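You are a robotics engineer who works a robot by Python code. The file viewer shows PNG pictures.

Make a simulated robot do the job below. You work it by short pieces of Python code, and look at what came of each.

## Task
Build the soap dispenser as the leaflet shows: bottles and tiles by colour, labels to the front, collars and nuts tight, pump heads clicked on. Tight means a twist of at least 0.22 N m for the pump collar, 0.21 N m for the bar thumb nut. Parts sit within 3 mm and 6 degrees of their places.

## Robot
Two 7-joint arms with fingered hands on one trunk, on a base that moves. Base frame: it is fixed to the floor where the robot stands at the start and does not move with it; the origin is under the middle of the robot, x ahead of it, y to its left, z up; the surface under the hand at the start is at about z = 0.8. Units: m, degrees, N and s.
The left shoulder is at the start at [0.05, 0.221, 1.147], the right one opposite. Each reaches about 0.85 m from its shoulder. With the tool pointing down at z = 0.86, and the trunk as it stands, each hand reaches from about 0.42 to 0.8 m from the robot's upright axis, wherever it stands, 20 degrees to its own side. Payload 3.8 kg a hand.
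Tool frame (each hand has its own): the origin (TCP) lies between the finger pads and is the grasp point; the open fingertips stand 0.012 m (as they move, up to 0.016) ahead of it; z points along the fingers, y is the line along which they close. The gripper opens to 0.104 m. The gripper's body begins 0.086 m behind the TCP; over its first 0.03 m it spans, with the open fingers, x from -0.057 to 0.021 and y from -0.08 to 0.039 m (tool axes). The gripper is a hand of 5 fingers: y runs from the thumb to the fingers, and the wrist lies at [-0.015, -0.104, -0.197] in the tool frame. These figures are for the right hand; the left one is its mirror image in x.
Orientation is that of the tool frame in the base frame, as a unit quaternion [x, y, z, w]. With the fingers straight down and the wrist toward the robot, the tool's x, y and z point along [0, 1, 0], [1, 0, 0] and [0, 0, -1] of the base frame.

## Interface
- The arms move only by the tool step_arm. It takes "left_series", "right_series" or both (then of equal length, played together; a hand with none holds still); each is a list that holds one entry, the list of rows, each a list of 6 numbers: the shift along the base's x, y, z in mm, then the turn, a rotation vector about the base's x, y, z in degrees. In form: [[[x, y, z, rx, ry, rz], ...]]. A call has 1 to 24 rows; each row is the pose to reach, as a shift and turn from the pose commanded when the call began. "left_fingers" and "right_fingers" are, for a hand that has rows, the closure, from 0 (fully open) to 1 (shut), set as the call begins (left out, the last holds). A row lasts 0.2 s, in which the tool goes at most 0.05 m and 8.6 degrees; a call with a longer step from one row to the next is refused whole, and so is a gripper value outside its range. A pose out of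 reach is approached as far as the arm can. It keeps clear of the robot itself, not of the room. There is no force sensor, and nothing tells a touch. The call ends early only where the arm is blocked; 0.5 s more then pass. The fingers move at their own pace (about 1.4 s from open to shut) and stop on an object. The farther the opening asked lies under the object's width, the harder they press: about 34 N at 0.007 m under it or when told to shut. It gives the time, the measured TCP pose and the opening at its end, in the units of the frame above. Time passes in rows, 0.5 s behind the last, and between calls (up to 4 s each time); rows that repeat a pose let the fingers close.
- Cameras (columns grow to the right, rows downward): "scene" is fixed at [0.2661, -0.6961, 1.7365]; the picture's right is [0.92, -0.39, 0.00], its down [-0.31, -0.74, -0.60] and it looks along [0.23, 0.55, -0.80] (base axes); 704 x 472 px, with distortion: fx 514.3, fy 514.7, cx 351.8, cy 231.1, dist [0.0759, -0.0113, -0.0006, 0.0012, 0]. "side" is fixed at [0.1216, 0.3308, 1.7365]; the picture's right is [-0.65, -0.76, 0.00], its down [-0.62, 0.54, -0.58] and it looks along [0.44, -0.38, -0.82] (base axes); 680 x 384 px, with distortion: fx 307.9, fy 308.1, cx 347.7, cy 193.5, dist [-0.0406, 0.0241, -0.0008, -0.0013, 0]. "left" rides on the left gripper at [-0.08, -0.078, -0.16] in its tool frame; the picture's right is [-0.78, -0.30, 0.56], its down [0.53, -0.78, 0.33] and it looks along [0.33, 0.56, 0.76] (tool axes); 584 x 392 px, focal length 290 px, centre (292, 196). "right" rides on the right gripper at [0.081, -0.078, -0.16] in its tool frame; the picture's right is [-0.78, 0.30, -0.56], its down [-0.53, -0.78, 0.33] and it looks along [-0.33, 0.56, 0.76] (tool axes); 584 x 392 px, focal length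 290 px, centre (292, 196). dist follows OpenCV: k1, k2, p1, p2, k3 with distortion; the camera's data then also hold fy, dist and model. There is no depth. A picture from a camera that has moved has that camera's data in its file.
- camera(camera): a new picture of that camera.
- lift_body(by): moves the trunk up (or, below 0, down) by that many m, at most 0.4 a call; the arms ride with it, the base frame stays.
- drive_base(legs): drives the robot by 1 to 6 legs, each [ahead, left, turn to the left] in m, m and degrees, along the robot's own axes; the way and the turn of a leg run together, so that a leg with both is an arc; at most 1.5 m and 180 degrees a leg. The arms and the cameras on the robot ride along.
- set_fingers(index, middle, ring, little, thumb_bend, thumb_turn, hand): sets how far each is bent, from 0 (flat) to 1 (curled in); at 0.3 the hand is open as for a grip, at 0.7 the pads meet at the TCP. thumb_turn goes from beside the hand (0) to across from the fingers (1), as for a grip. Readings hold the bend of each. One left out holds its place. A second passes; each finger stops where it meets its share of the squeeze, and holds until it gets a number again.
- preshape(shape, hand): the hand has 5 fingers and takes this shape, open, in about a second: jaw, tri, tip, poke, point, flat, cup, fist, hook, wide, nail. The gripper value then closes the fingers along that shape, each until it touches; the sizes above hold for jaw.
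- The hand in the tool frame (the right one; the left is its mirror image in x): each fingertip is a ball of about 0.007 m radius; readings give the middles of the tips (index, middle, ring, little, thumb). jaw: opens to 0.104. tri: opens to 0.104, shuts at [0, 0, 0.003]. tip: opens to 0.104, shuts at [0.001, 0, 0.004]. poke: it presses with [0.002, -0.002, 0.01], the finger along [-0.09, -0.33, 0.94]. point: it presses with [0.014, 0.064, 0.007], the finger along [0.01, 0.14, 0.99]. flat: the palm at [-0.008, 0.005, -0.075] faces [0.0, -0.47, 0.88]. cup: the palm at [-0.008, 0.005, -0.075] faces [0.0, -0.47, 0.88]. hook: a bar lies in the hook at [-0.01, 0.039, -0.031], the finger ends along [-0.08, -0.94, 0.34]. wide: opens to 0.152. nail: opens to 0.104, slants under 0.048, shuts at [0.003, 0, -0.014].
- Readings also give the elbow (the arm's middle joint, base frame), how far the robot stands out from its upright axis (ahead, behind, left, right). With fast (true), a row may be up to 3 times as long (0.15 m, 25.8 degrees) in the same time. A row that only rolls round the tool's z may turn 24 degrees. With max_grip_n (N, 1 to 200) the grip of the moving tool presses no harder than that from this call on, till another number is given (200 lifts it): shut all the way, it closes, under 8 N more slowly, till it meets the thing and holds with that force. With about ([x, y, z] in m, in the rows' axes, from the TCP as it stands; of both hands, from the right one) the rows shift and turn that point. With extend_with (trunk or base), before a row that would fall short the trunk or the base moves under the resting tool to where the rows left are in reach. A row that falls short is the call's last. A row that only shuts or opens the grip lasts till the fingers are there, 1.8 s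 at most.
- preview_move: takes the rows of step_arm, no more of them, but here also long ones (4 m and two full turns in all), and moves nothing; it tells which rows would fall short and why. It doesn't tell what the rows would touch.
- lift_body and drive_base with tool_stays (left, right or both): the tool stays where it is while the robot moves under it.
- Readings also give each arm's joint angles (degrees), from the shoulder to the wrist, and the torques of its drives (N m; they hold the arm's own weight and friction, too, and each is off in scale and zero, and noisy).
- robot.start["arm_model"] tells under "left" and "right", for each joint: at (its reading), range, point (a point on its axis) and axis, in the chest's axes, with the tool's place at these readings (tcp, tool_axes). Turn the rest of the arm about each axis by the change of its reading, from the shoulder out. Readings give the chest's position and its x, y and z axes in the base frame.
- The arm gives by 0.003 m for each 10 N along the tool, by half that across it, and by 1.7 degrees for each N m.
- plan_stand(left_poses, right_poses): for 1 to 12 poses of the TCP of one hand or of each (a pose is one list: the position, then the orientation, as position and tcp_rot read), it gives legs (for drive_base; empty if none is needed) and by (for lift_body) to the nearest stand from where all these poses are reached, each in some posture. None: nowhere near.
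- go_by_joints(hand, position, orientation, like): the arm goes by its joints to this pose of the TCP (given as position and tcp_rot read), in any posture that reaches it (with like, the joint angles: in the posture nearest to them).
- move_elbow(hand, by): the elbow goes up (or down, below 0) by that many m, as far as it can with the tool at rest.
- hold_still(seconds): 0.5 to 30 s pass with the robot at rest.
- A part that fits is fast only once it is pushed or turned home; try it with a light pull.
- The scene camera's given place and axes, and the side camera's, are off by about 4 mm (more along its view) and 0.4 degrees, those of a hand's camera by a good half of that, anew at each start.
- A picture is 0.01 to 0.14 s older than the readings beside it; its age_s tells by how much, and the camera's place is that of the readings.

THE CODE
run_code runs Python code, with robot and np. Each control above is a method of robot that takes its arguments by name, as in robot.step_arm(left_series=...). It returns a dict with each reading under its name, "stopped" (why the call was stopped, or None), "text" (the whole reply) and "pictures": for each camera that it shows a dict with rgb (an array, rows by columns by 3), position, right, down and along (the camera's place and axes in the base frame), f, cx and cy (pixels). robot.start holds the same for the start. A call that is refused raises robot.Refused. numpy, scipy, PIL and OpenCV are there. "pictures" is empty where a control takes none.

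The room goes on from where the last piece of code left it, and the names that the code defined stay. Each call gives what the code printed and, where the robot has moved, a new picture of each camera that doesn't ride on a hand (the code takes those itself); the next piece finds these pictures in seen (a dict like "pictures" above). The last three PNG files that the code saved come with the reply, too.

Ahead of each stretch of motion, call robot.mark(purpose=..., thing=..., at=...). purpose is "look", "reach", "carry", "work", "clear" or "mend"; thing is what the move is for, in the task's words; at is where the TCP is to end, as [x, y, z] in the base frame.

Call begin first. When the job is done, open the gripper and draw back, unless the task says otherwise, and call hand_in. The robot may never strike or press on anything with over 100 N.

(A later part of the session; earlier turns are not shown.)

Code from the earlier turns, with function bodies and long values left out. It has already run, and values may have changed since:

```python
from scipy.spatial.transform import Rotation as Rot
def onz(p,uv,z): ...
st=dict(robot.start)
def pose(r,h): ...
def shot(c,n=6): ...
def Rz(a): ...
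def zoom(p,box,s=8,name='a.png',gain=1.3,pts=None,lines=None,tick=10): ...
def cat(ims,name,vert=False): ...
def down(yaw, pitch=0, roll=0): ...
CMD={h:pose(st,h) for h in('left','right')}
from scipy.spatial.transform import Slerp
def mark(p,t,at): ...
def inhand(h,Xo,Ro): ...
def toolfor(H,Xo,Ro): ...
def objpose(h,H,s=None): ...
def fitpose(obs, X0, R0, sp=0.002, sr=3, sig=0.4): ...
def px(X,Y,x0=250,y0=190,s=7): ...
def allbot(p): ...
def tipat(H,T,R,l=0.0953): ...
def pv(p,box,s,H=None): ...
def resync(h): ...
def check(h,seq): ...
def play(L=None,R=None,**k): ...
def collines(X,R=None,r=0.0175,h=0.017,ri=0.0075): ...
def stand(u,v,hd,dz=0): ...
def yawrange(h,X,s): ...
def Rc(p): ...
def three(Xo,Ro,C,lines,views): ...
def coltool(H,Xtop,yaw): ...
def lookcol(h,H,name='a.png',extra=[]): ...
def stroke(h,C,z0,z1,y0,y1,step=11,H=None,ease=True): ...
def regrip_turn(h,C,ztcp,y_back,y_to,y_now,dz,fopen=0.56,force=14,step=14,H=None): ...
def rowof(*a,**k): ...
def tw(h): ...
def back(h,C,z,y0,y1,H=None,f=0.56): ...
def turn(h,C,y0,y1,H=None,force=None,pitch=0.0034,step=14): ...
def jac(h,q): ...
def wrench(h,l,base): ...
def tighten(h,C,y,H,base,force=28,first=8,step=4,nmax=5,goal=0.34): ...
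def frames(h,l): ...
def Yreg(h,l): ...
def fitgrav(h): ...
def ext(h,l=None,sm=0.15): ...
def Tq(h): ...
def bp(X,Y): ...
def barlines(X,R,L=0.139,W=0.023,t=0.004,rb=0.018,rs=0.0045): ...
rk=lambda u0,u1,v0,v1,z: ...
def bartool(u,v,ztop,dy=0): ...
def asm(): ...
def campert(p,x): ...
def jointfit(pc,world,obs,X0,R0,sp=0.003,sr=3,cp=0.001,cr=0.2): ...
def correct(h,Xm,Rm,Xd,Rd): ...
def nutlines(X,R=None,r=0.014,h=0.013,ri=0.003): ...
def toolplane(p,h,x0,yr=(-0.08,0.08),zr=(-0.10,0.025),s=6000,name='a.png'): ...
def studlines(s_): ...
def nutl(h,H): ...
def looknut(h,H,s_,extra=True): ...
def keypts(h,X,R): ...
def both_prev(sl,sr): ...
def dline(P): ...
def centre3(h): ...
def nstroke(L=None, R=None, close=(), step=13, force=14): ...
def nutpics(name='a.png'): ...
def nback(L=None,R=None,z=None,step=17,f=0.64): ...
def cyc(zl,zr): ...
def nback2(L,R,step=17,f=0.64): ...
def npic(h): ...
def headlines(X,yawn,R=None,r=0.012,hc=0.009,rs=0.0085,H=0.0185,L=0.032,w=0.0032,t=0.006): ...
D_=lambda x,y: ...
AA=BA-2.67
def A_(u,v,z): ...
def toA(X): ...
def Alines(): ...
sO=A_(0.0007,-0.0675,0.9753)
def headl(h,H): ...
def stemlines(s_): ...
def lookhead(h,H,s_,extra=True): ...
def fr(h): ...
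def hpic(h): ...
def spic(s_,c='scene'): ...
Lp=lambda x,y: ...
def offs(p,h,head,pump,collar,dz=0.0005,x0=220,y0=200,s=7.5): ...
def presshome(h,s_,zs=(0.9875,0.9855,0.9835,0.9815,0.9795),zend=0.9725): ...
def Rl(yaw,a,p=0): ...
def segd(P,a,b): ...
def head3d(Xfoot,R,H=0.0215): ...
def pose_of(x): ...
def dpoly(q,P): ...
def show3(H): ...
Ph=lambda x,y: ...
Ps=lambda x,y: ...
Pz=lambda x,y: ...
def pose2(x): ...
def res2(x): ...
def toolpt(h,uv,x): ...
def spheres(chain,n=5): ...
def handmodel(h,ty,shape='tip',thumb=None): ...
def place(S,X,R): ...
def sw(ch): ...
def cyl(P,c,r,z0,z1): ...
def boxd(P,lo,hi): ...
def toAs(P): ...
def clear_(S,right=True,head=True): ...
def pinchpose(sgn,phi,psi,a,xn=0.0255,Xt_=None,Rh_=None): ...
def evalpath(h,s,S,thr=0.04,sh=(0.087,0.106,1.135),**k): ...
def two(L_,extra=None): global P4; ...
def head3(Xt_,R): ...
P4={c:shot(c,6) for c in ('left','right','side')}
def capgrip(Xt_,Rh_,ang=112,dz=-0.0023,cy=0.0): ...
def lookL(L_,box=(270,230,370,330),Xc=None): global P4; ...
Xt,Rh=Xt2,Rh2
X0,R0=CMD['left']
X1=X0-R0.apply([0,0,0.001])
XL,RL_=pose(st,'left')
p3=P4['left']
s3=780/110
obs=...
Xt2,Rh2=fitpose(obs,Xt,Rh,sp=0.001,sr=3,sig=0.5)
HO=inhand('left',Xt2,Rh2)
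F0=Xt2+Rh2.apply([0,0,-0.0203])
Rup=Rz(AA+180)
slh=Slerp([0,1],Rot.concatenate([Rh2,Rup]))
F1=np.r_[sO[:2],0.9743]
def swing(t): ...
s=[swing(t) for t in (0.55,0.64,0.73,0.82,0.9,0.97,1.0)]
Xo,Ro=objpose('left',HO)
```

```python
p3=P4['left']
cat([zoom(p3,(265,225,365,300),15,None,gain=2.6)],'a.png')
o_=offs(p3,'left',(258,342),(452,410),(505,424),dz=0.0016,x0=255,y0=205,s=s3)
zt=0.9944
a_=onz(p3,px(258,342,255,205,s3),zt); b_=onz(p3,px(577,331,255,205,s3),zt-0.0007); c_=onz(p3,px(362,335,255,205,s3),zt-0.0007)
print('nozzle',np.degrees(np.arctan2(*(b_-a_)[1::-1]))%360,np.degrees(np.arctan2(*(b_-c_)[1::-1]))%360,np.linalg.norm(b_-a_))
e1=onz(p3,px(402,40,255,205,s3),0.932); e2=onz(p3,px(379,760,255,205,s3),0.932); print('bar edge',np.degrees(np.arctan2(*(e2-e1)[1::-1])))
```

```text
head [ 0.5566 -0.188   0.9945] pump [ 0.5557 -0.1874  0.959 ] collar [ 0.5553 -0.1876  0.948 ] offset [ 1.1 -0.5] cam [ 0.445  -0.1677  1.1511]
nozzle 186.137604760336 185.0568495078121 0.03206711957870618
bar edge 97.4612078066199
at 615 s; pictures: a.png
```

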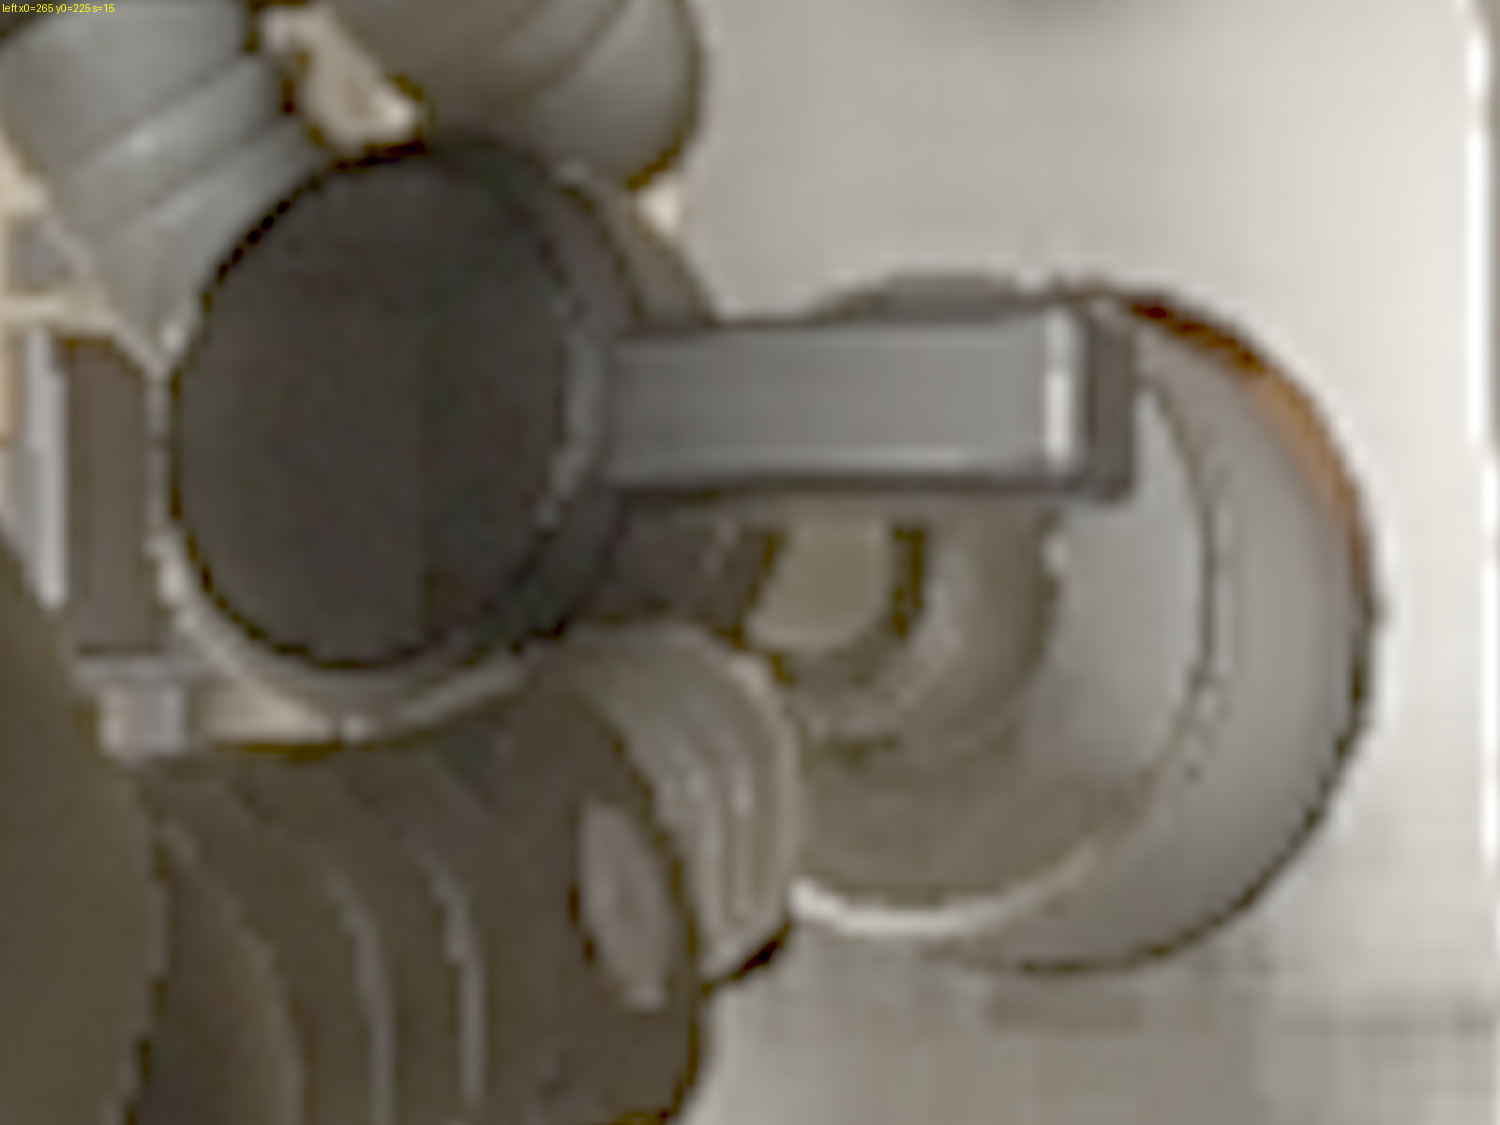

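```python
mark('carry','pump head',np.r_[sO[:2],0.989])
X0,R0=CMD['left']; X1=X0+[-0.0007,0.0007,0]; R1=Rz(1.8)*R0
yv=R1.apply([0,1,0]); R1=down(np.degrees(np.arctan2(yv[1],yv[0])))
play(L=[(np.r_[X1[:2],z],R1) for z in (0.9925,0.991,0.9895,0.9885)]); fr('left'); print(centre3('left'),np.round(np.array(st['left_fingertips'])*1000,1)[[0,1,4]])
Xo,Ro=objpose('left',HO); print('top',toA(Xo))
lookL(head3(Xo,Ro)+stemlines(sO),box=(255,205,365,315))
```

```text
left t 615.9 B [-10.4 -72.5 989.7] err [-0.6 -0.1  1.2] [0.  0.  0.2] open 0.0159 q [123.9, 11.8, -107.7, 93.5, 106.1, -41.0, 13.2] tq [15.35, 1.06, 6.48, -2.9, 0.06, 0.5, 0.02]
[ -9.8  13.6   4.4   8.7  14.6   3.9  -0.4 -17.8   3.6] [-0.29  0.18 -2.43  0.01  0.05 -0.05] cmd z 0.9885
(array([ 0.0002, -0.0005]), np.float64(0.017310190658004238)) [[ -9.8  13.6   4.4]
 [  8.7  14.6   3.9]
 [ -0.4 -17.8   3.6]]
top [-0.0005 -0.0667  0.9913]
at 616 s; pictures: scene, side, a.png, b.png
```

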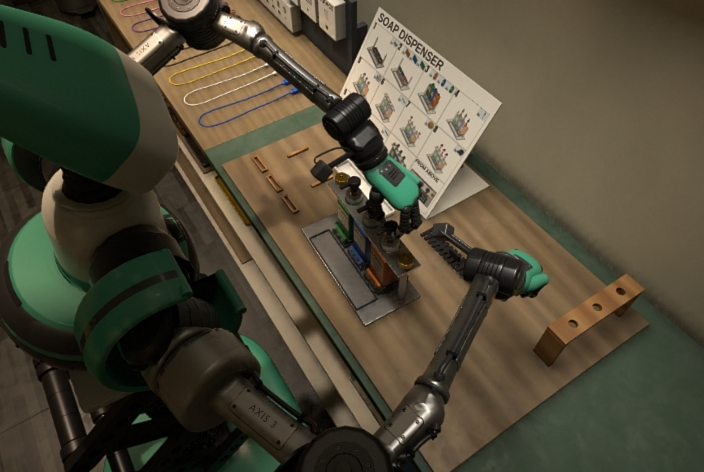

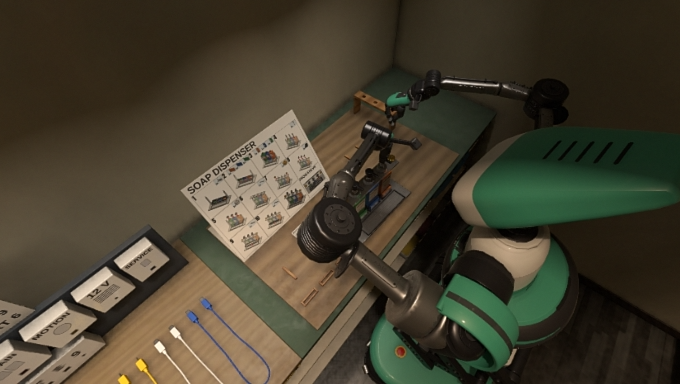

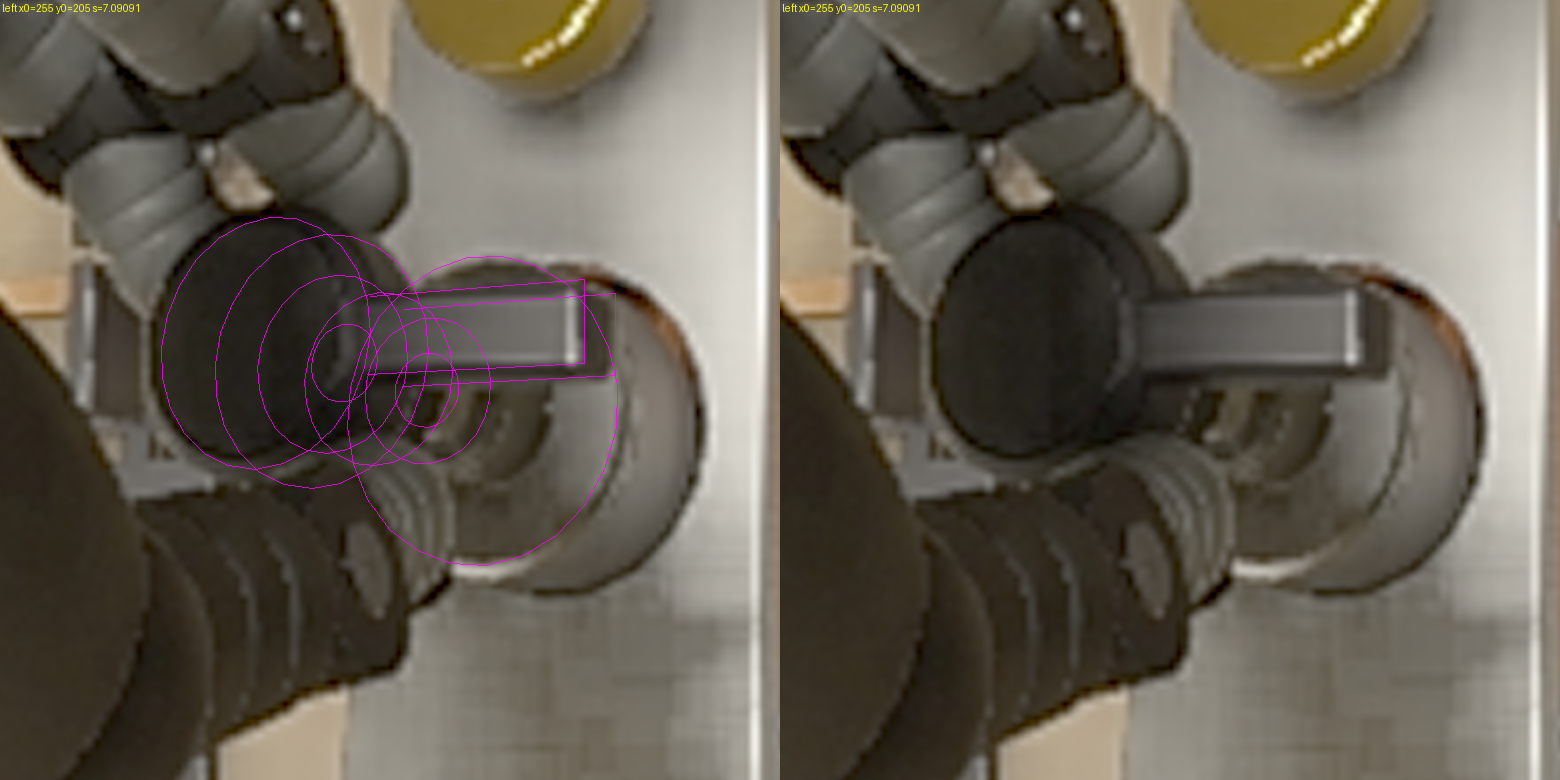

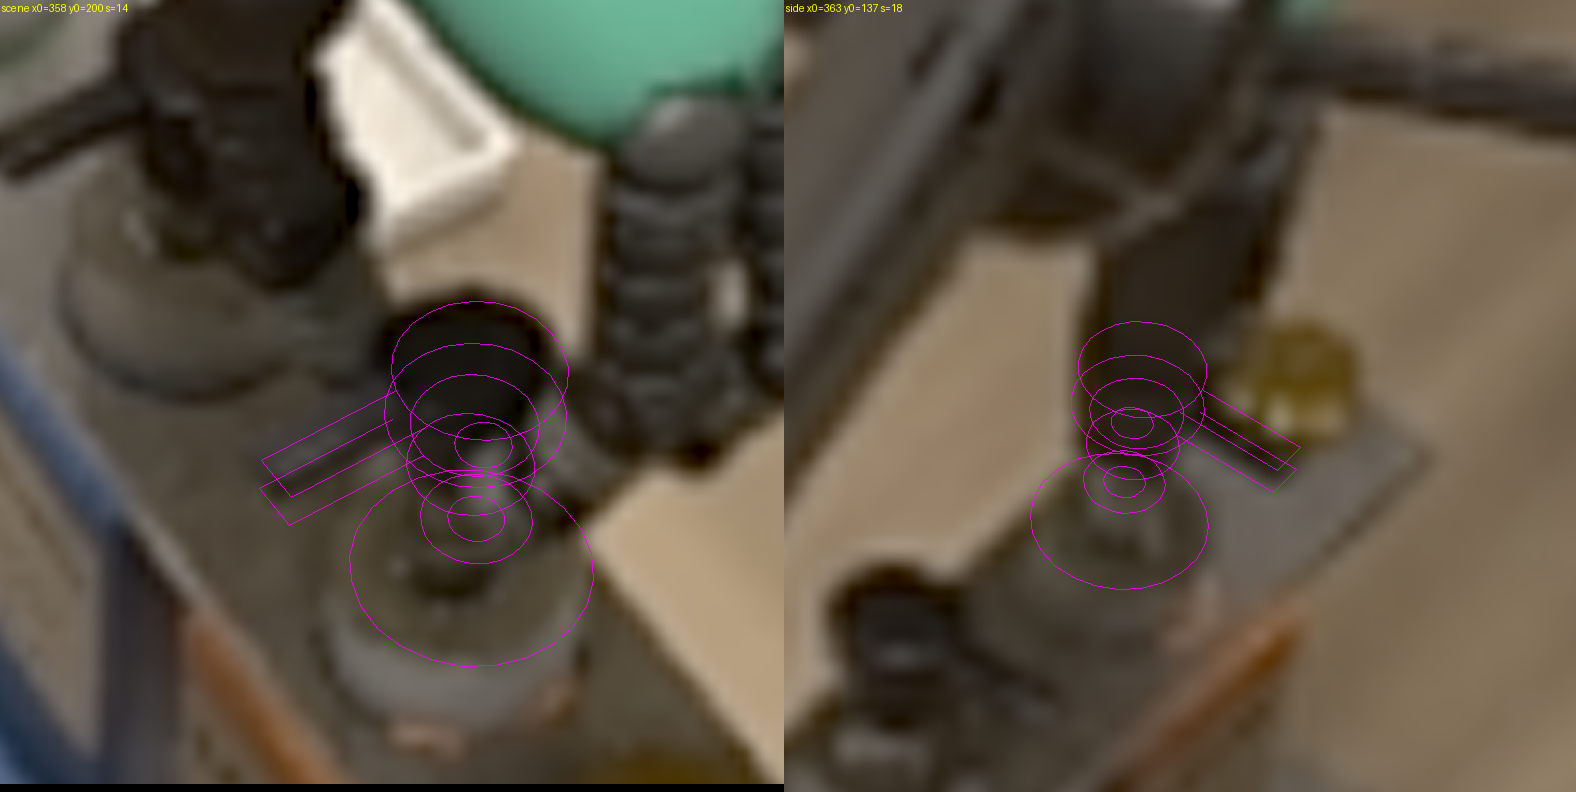

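```python
mark('work','pump head',np.r_[sO[:2],0.983])
X1,R1=CMD['left']; pics=[hpic('left')]
play(L=[(np.r_[X1[:2],z],R1) for z in (0.987,0.985,0.983,0.981)],lf=1.0,max_grip_n=23); fr('left'); print(centre3('left')); pics.append(hpic('left'))
cat(pics,'c.png')
Xo,Ro=objpose('left',HO); print('top',toA(Xo))
lookL(head3(Xo,Ro)+stemlines(sO),box=(255,205,365,315))
```

```text
left t 616.9 B [ -9.4 -71.8 986.8] err [0.3 0.8 5.8] [-0.1 -0.   0.2] open 0.0144 q [123.5, 11.9, -108.0, 93.8, 105.5, -40.4, 13.5] tq [12.4, 0.82, 4.17, -1.35, -0.04, 0.0, -0.02]
[ -9.3  14.4   3.4   8.7  14.6   3.9  -1.6 -17.4   3.3] [-0.33  0.1  -8.36 -0.05 -0.03 -0.02] cmd z 0.9810
(array([-0.0001, -0.0002]), np.float64(0.01724879496473792))
top [ 0.0005 -0.066   0.9884]
at 617 s; pictures: scene, side, c.png, a.png, b.png
```

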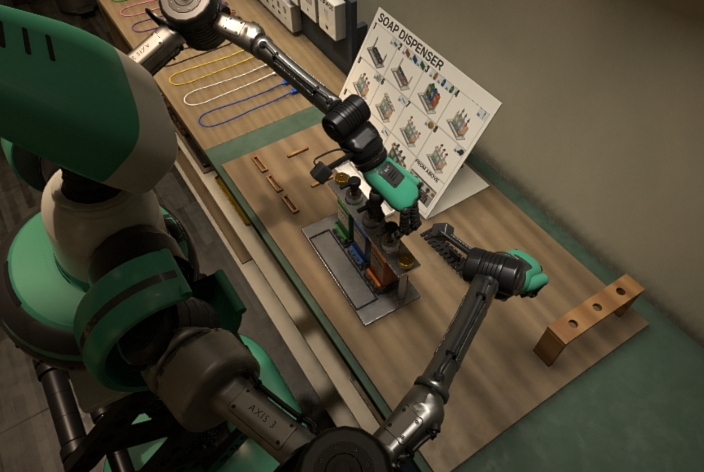

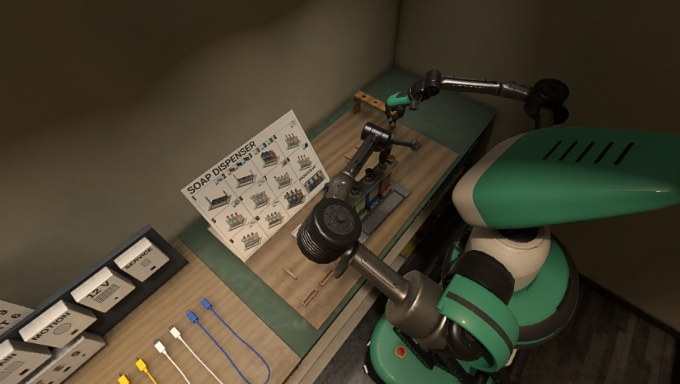

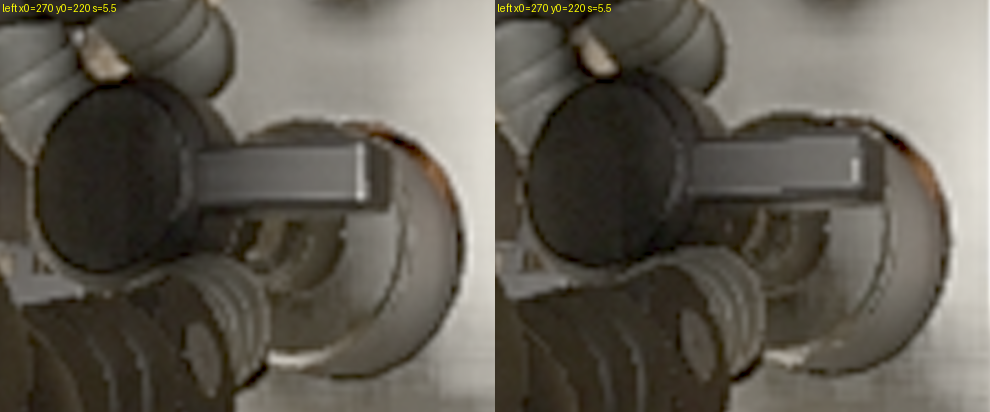

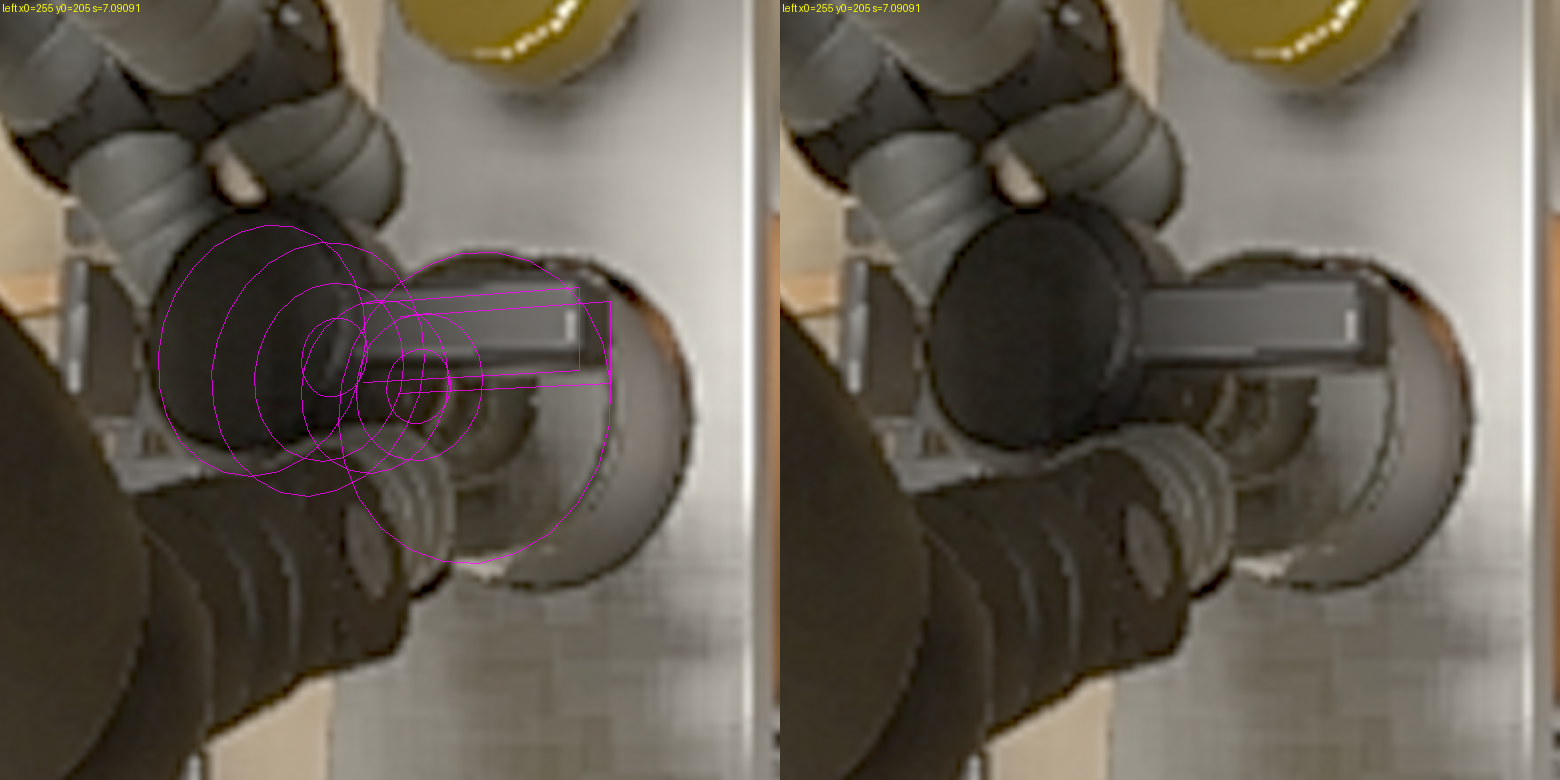

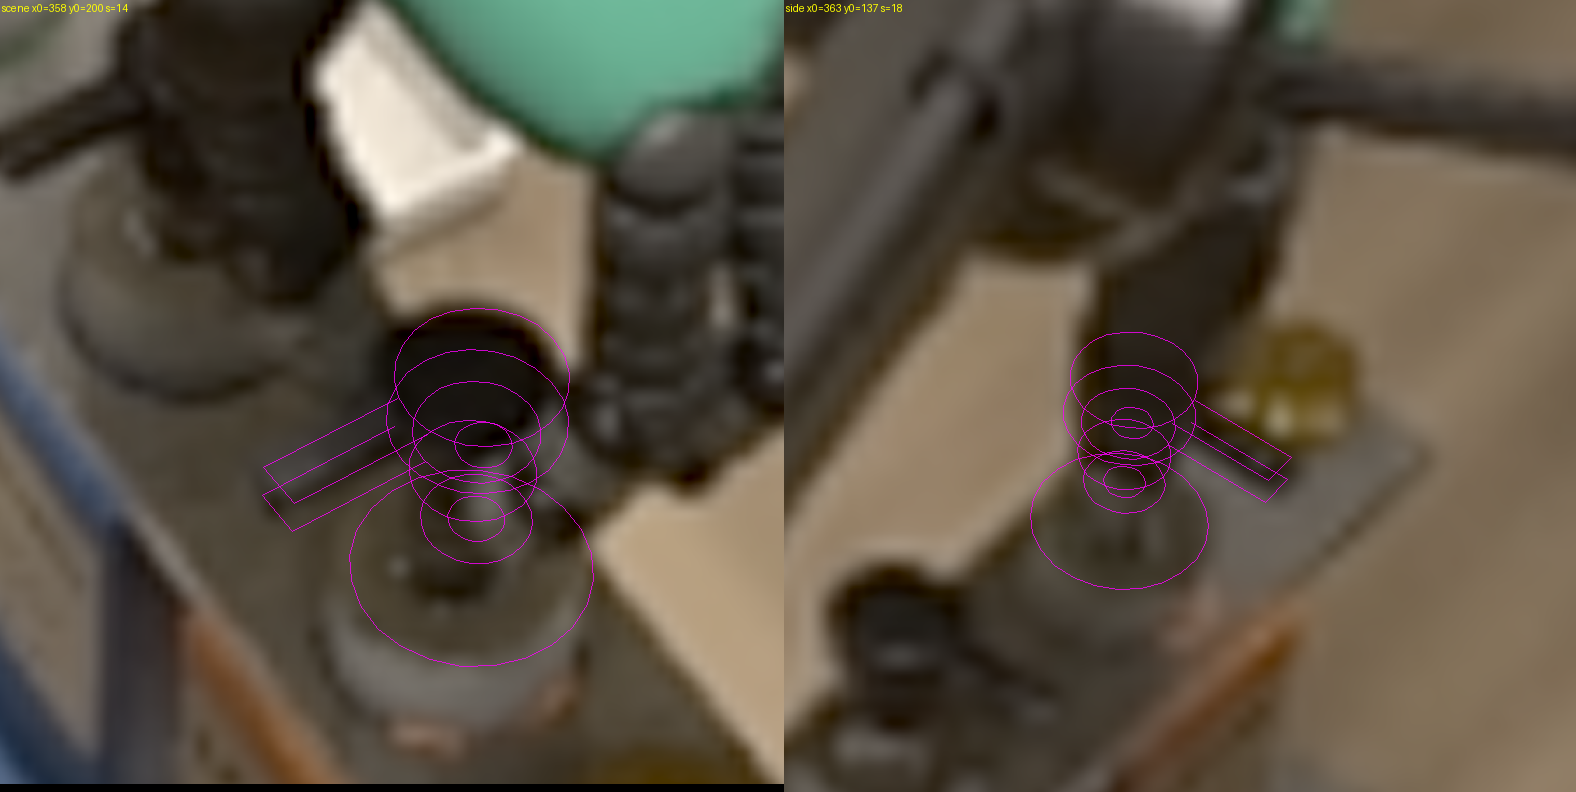

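```python
pics=[hpic('left')]
play(L=[(np.r_[X1[:2],z],R1) for z in (0.9795,0.978,0.9765)]); fr('left'); c,r_=centre3('left'); print(c,r_); pics.append(hpic('left'))
if np.linalg.norm(c)<0.002 and r_>0.0165 and pose(st,'left')[0][2]<0.9855:
    play(L=[(np.r_[X1[:2],z],R1) for z in (0.975,0.9735,0.972)]); fr('left'); print(centre3('left')); pics.append(hpic('left'))
cat(pics,'c.png')
Xo,Ro=objpose('left',HO); print('top',toA(Xo))
lookL(head3(Xo,Ro)+stemlines(sO),box=(255,205,365,315))
```

```text
left t 617.9 B [ -9.4 -72.6 982.3] err [ 0.4 -0.   5.8] [-0.2 -0.2  0.2] open 0.0145 q [123.2, 11.8, -108.4, 94.0, 104.7, -39.9, 13.9] tq [12.64, 0.87, 3.63, -1.11, 0.01, -0.2, 0.03]
[ -9.3  14.4   3.4   8.7  14.6   3.9  -1.6 -17.4   3.3] [-0.84  0.8  -8.87 -0.05 -0.04  0.06] cmd z 0.9765
[-0.0001 -0.0002] 0.01724879496473792
left t 618.6 B [ -9.5 -73.3 981.9] err [ 0.4 -0.7  9.9] [-0.2 -0.4  0.2] open 0.0144 q [123.0, 11.8, -108.4, 94.0, 104.4, -39.7, 14.1] tq [9.5, -0.53, 1.92, -0.95, 0.01, -0.41, -0.08]
[ -9.3  14.4   3.4   8.7  14.6   3.9  -1.6 -17.4   3.3] [  0.81  -1.25 -14.59  -0.03   0.06  -0.08] cmd z 0.9720
(array([-0.0001, -0.0002]), np.float64(0.01724879496473792))
top [ 0.0004 -0.0675  0.9835]
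at 619 s; pictures: scene, side, c.png, a.png, b.png
```

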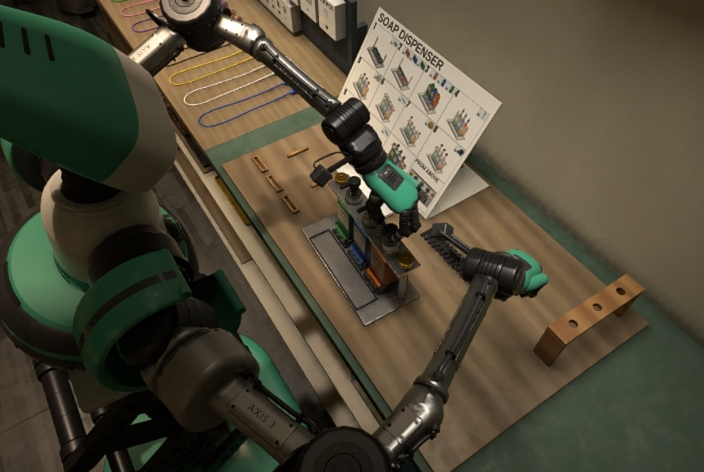

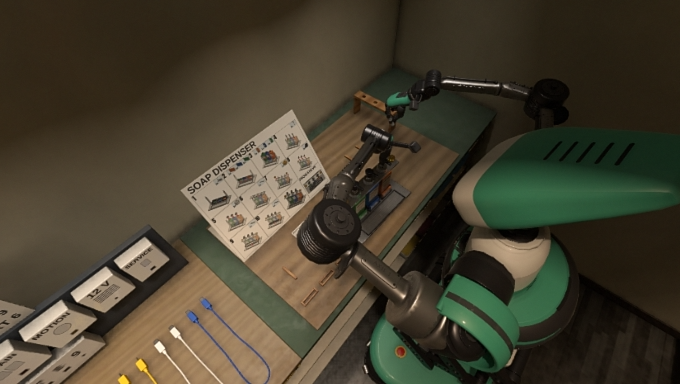

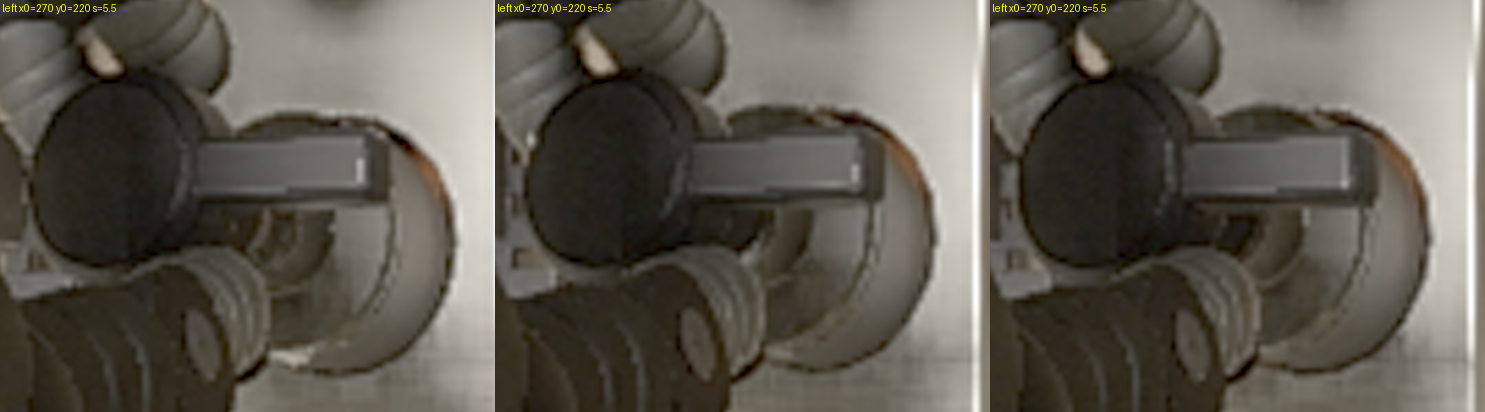

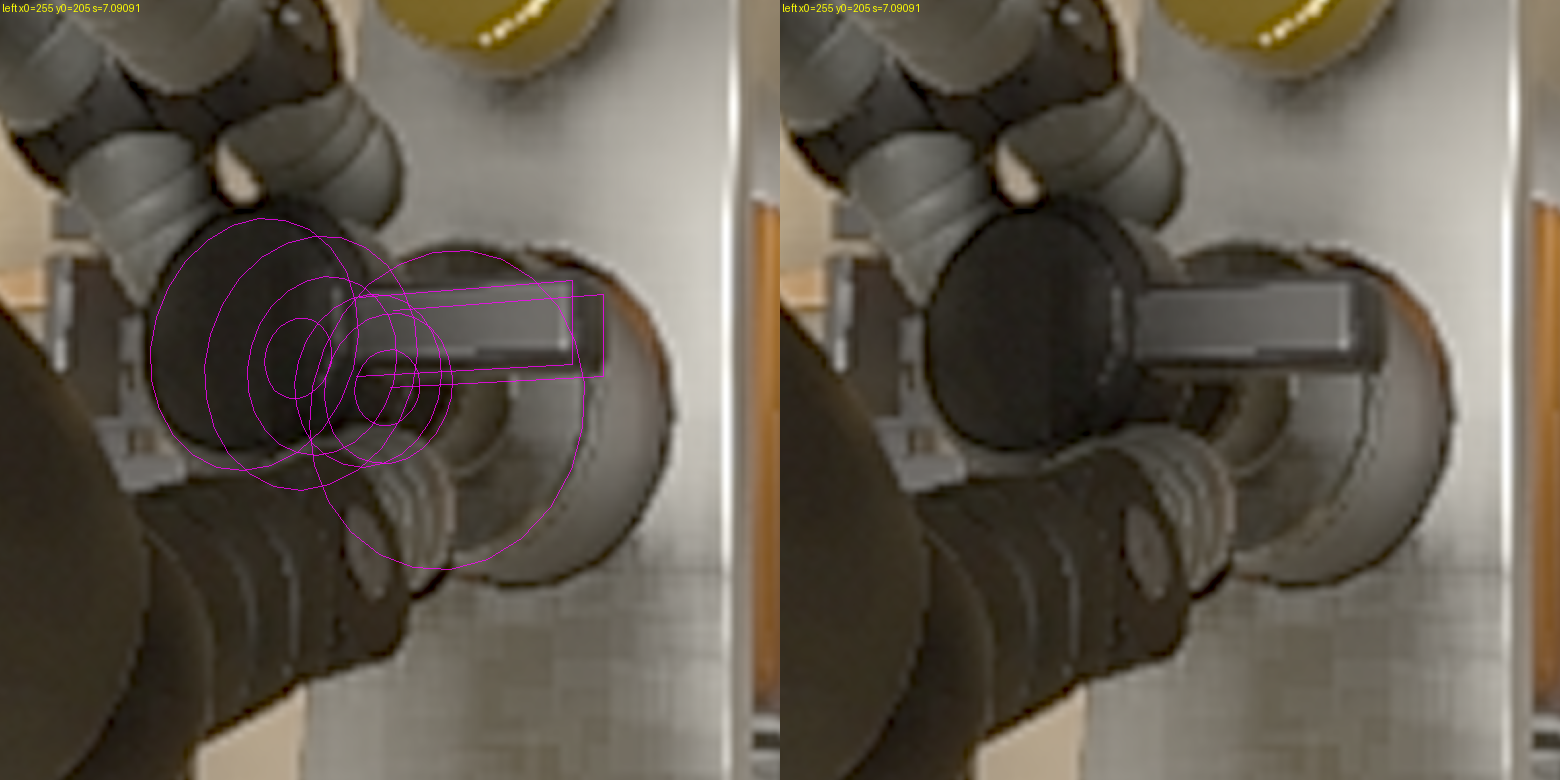

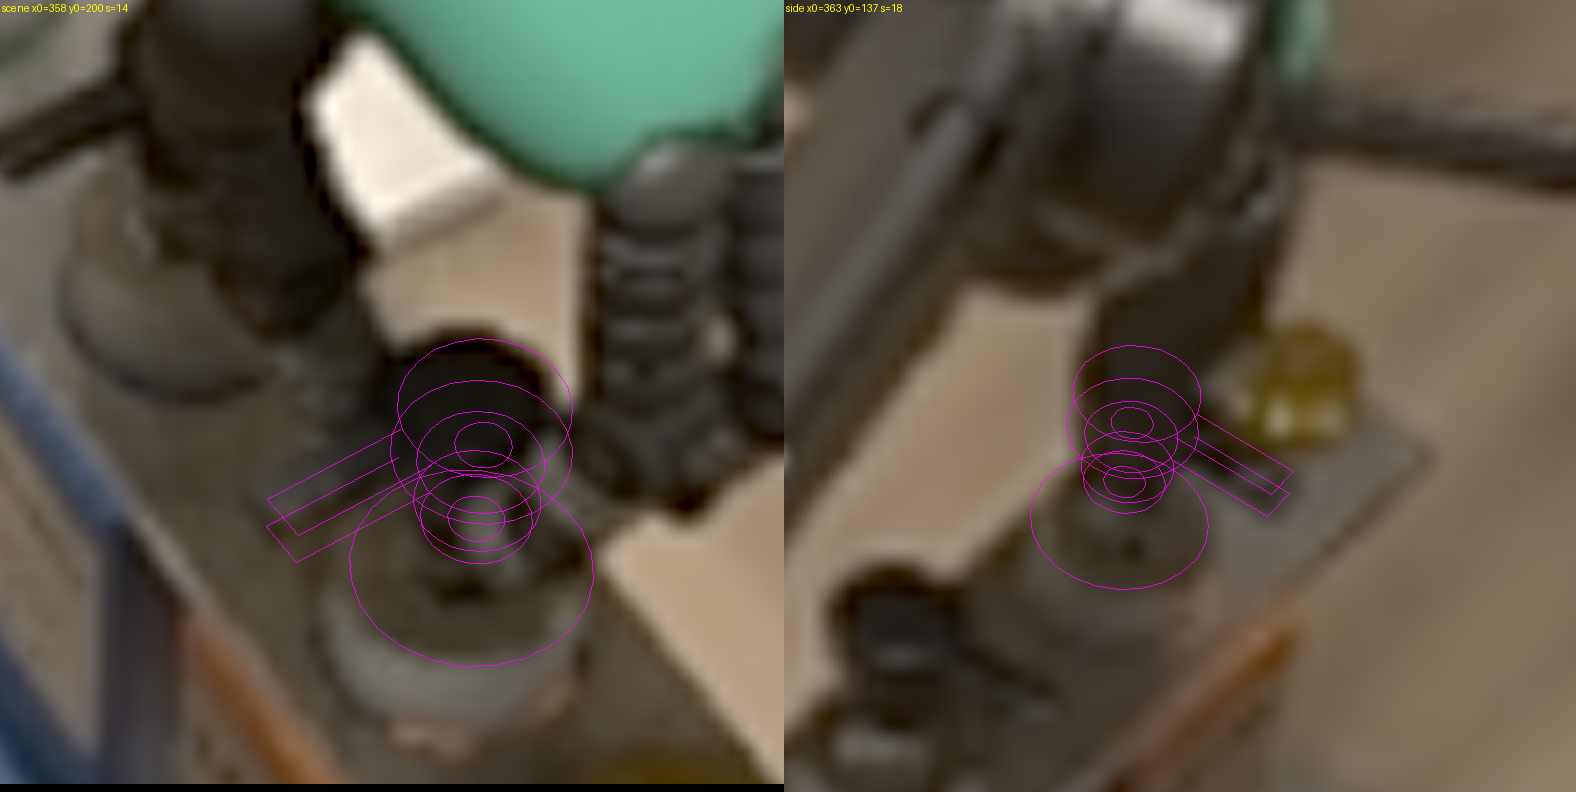

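```python
pics=[hpic('left')]
play(L=[(np.r_[X1[:2],z],R1) for z in (0.970,0.968,0.9665)]); fr('left'); c,r_=centre3('left'); print(c,r_); pics.append(hpic('left'))
if np.linalg.norm(c)<0.0025 and r_>0.0163:
    play(L=[(np.r_[X1[:2],z],R1) for z in (0.971,0.976,0.981,0.9845,0.987)]); fr('left'); print(centre3('left')); pics.append(hpic('left'))
cat(pics,'c.png')
Xo,Ro=objpose('left',HO); print('top',toA(Xo))
lookL(head3(Xo,Ro)+stemlines(sO),box=(255,205,365,315))
```

```text
left t 619.6 B [-11.4 -73.2 972. ] err [-1.4 -0.9  5.5] [-0.2 -0.2  0.2] open 0.0145 q [122.5, 11.6, -109.1, 94.2, 103.5, -38.9, 14.7] tq [12.33, 0.38, 3.2, -1.99, -0.25, 0.18, 0.08]
[ -7.9   9.6   2.5   9.3  11.9   2.1  -0.7 -13.1   2.1] [  2.39  -1.74 -11.16  -0.03  -0.03   0.15] cmd z 0.9665
[0.0021 0.0003] 0.013669823937815118
top [-0.0014 -0.0674  0.9736]
at 620 s; pictures: scene, side, c.png, a.png, b.png
```

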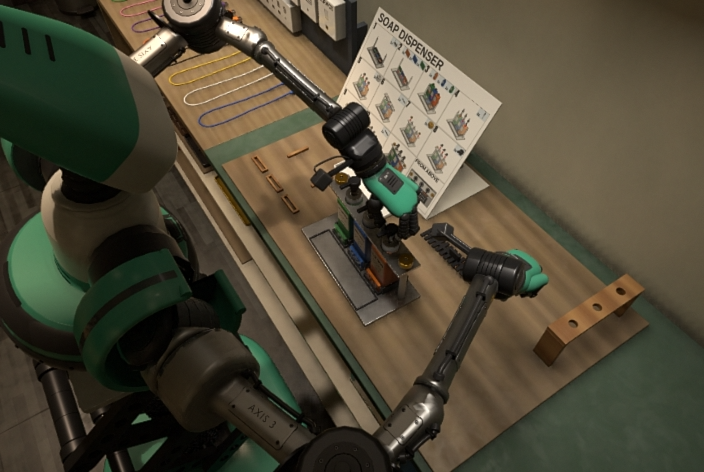

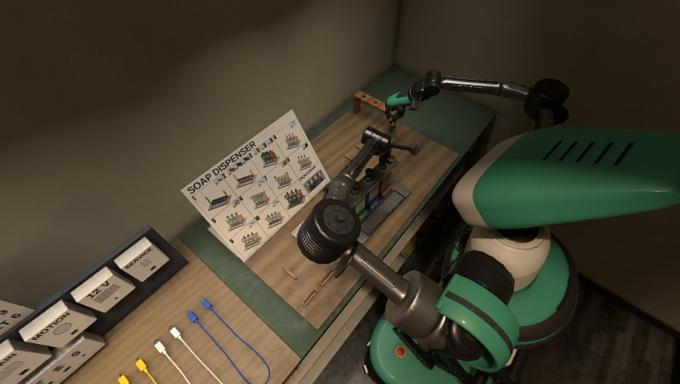

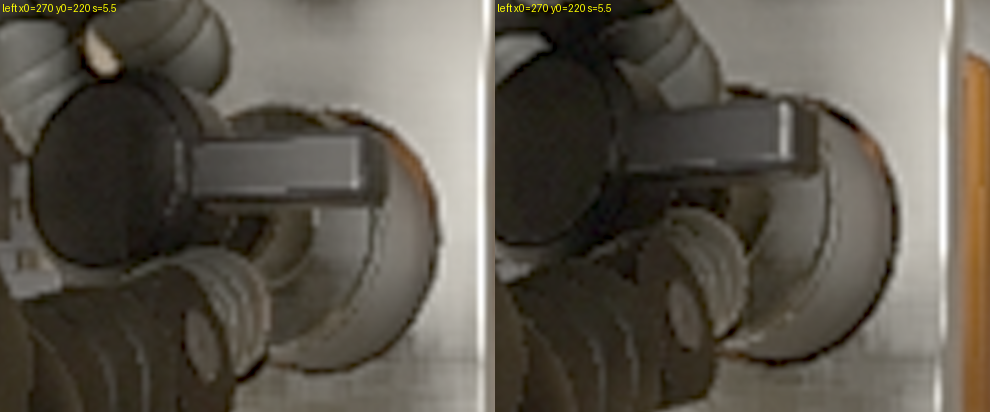

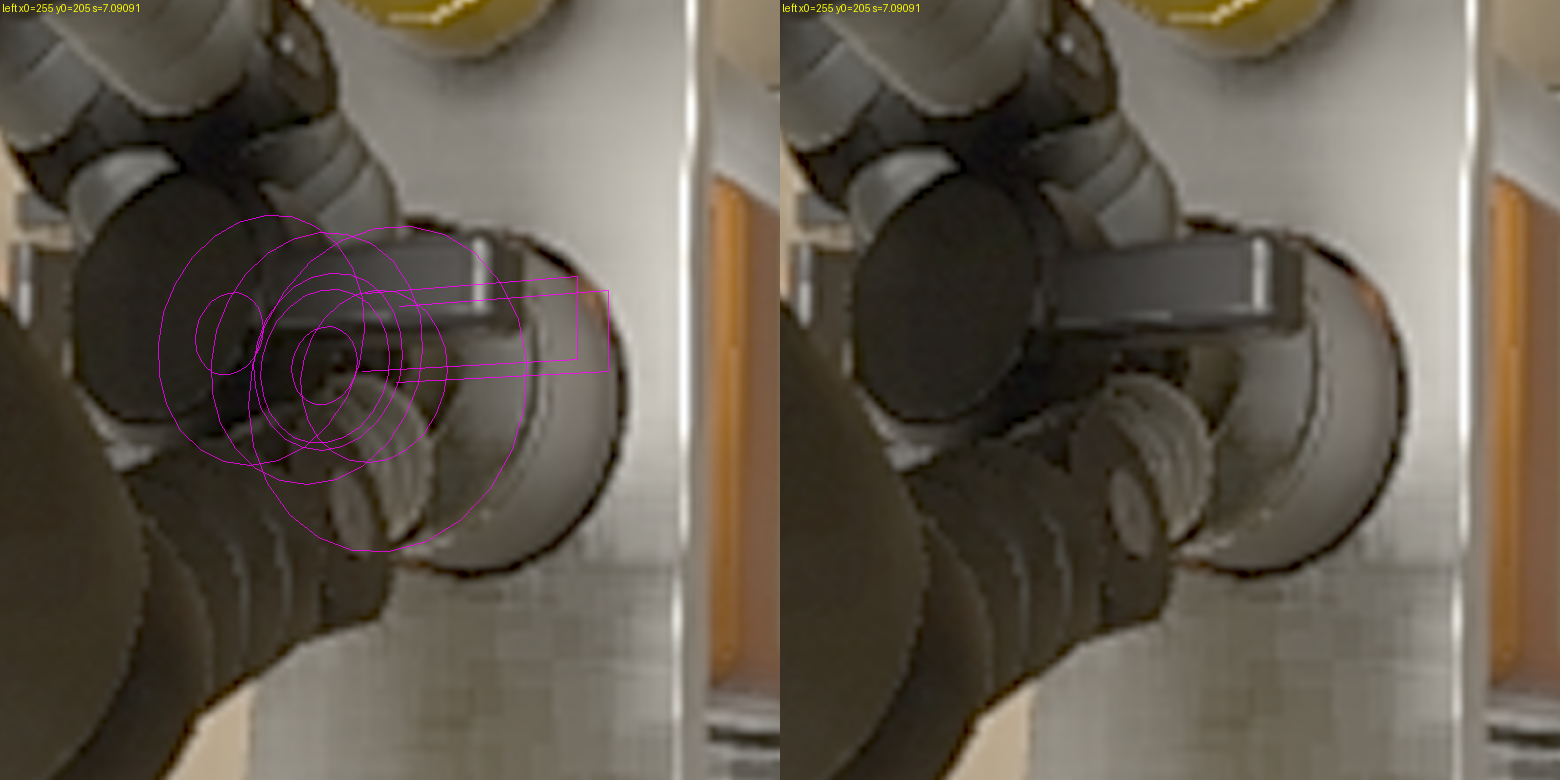

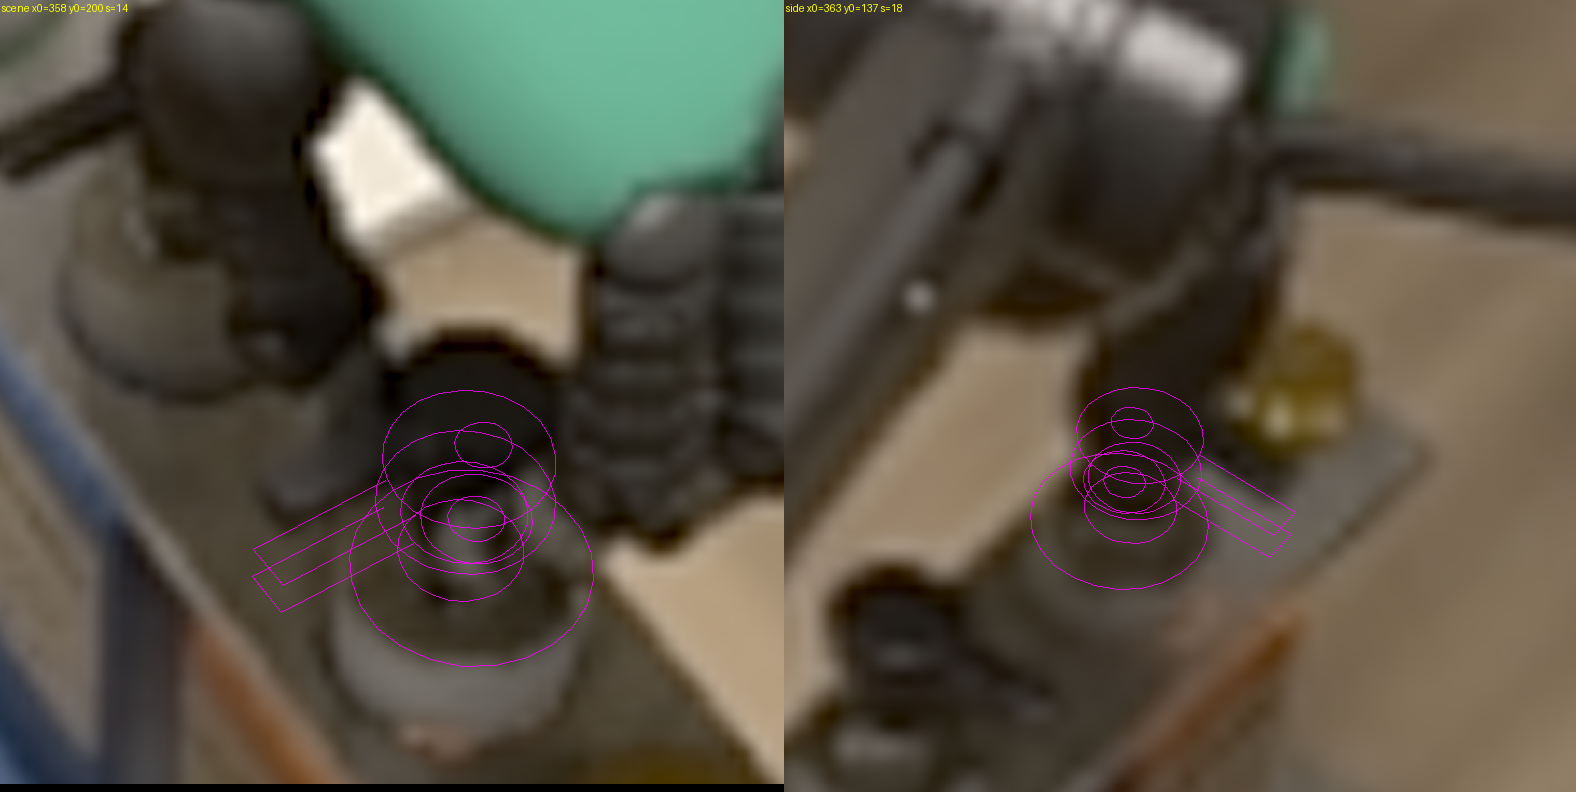

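```python
p3=P4['left']; zt=0.9845
a_=onz(p3,px(172,297,255,205,s3),zt); b_=onz(p3,px(489,277,255,205,s3),zt-0.0007); c_=onz(p3,px(280,286,255,205,s3),zt-0.0007)
print('nozzle',np.degrees(np.arctan2(*(b_-a_)[1::-1]))%360,np.degrees(np.arctan2(*(b_-c_)[1::-1]))%360,np.linalg.norm(b_-a_),toA(a_))
pics=[hpic('left')]; q0=shot('scene',6)
Xc=pose(st,'left')[0]; Xc=(Xc+np.r_[X1[:2],0])/2
play(L=[(np.r_[Xc[:2],z],R1) for z in (0.970,0.973,0.9755)]); fr('left'); print(centre3('left')); pics.append(hpic('left')); q1=shot('scene',6)
cat(pics,'c.png')
cat([zoom(q,(370,210,415,255),15,None,gain=1.8) for q in (q0,q1)],'a.png')
```

```text
nozzle 188.95768341659434 187.6162267360324 0.03142118451776421 [ 0.0006 -0.069   0.9845]
left t 620.6 B [-11.3 -72.1 974.9] err [-0.8  0.6 -0.6] [0.1 0.  0.2] open 0.0137 q [122.8, 11.5, -109.4, 94.4, 104.1, -38.9, 14.6] tq [18.3, 1.84, 9.41, -3.89, 0.09, 1.11, 0.13]
[ -8.   11.6   3.4   9.3  13.2   3.4  -0.7 -13.1   2.1] [-0.82  0.41  4.66  0.05  0.04  0.02] cmd z 0.9755
(array([0.0017, 0.001 ]), np.float64(0.014340679628999044))
at 621 s; pictures: scene, side, c.png, a.png
```

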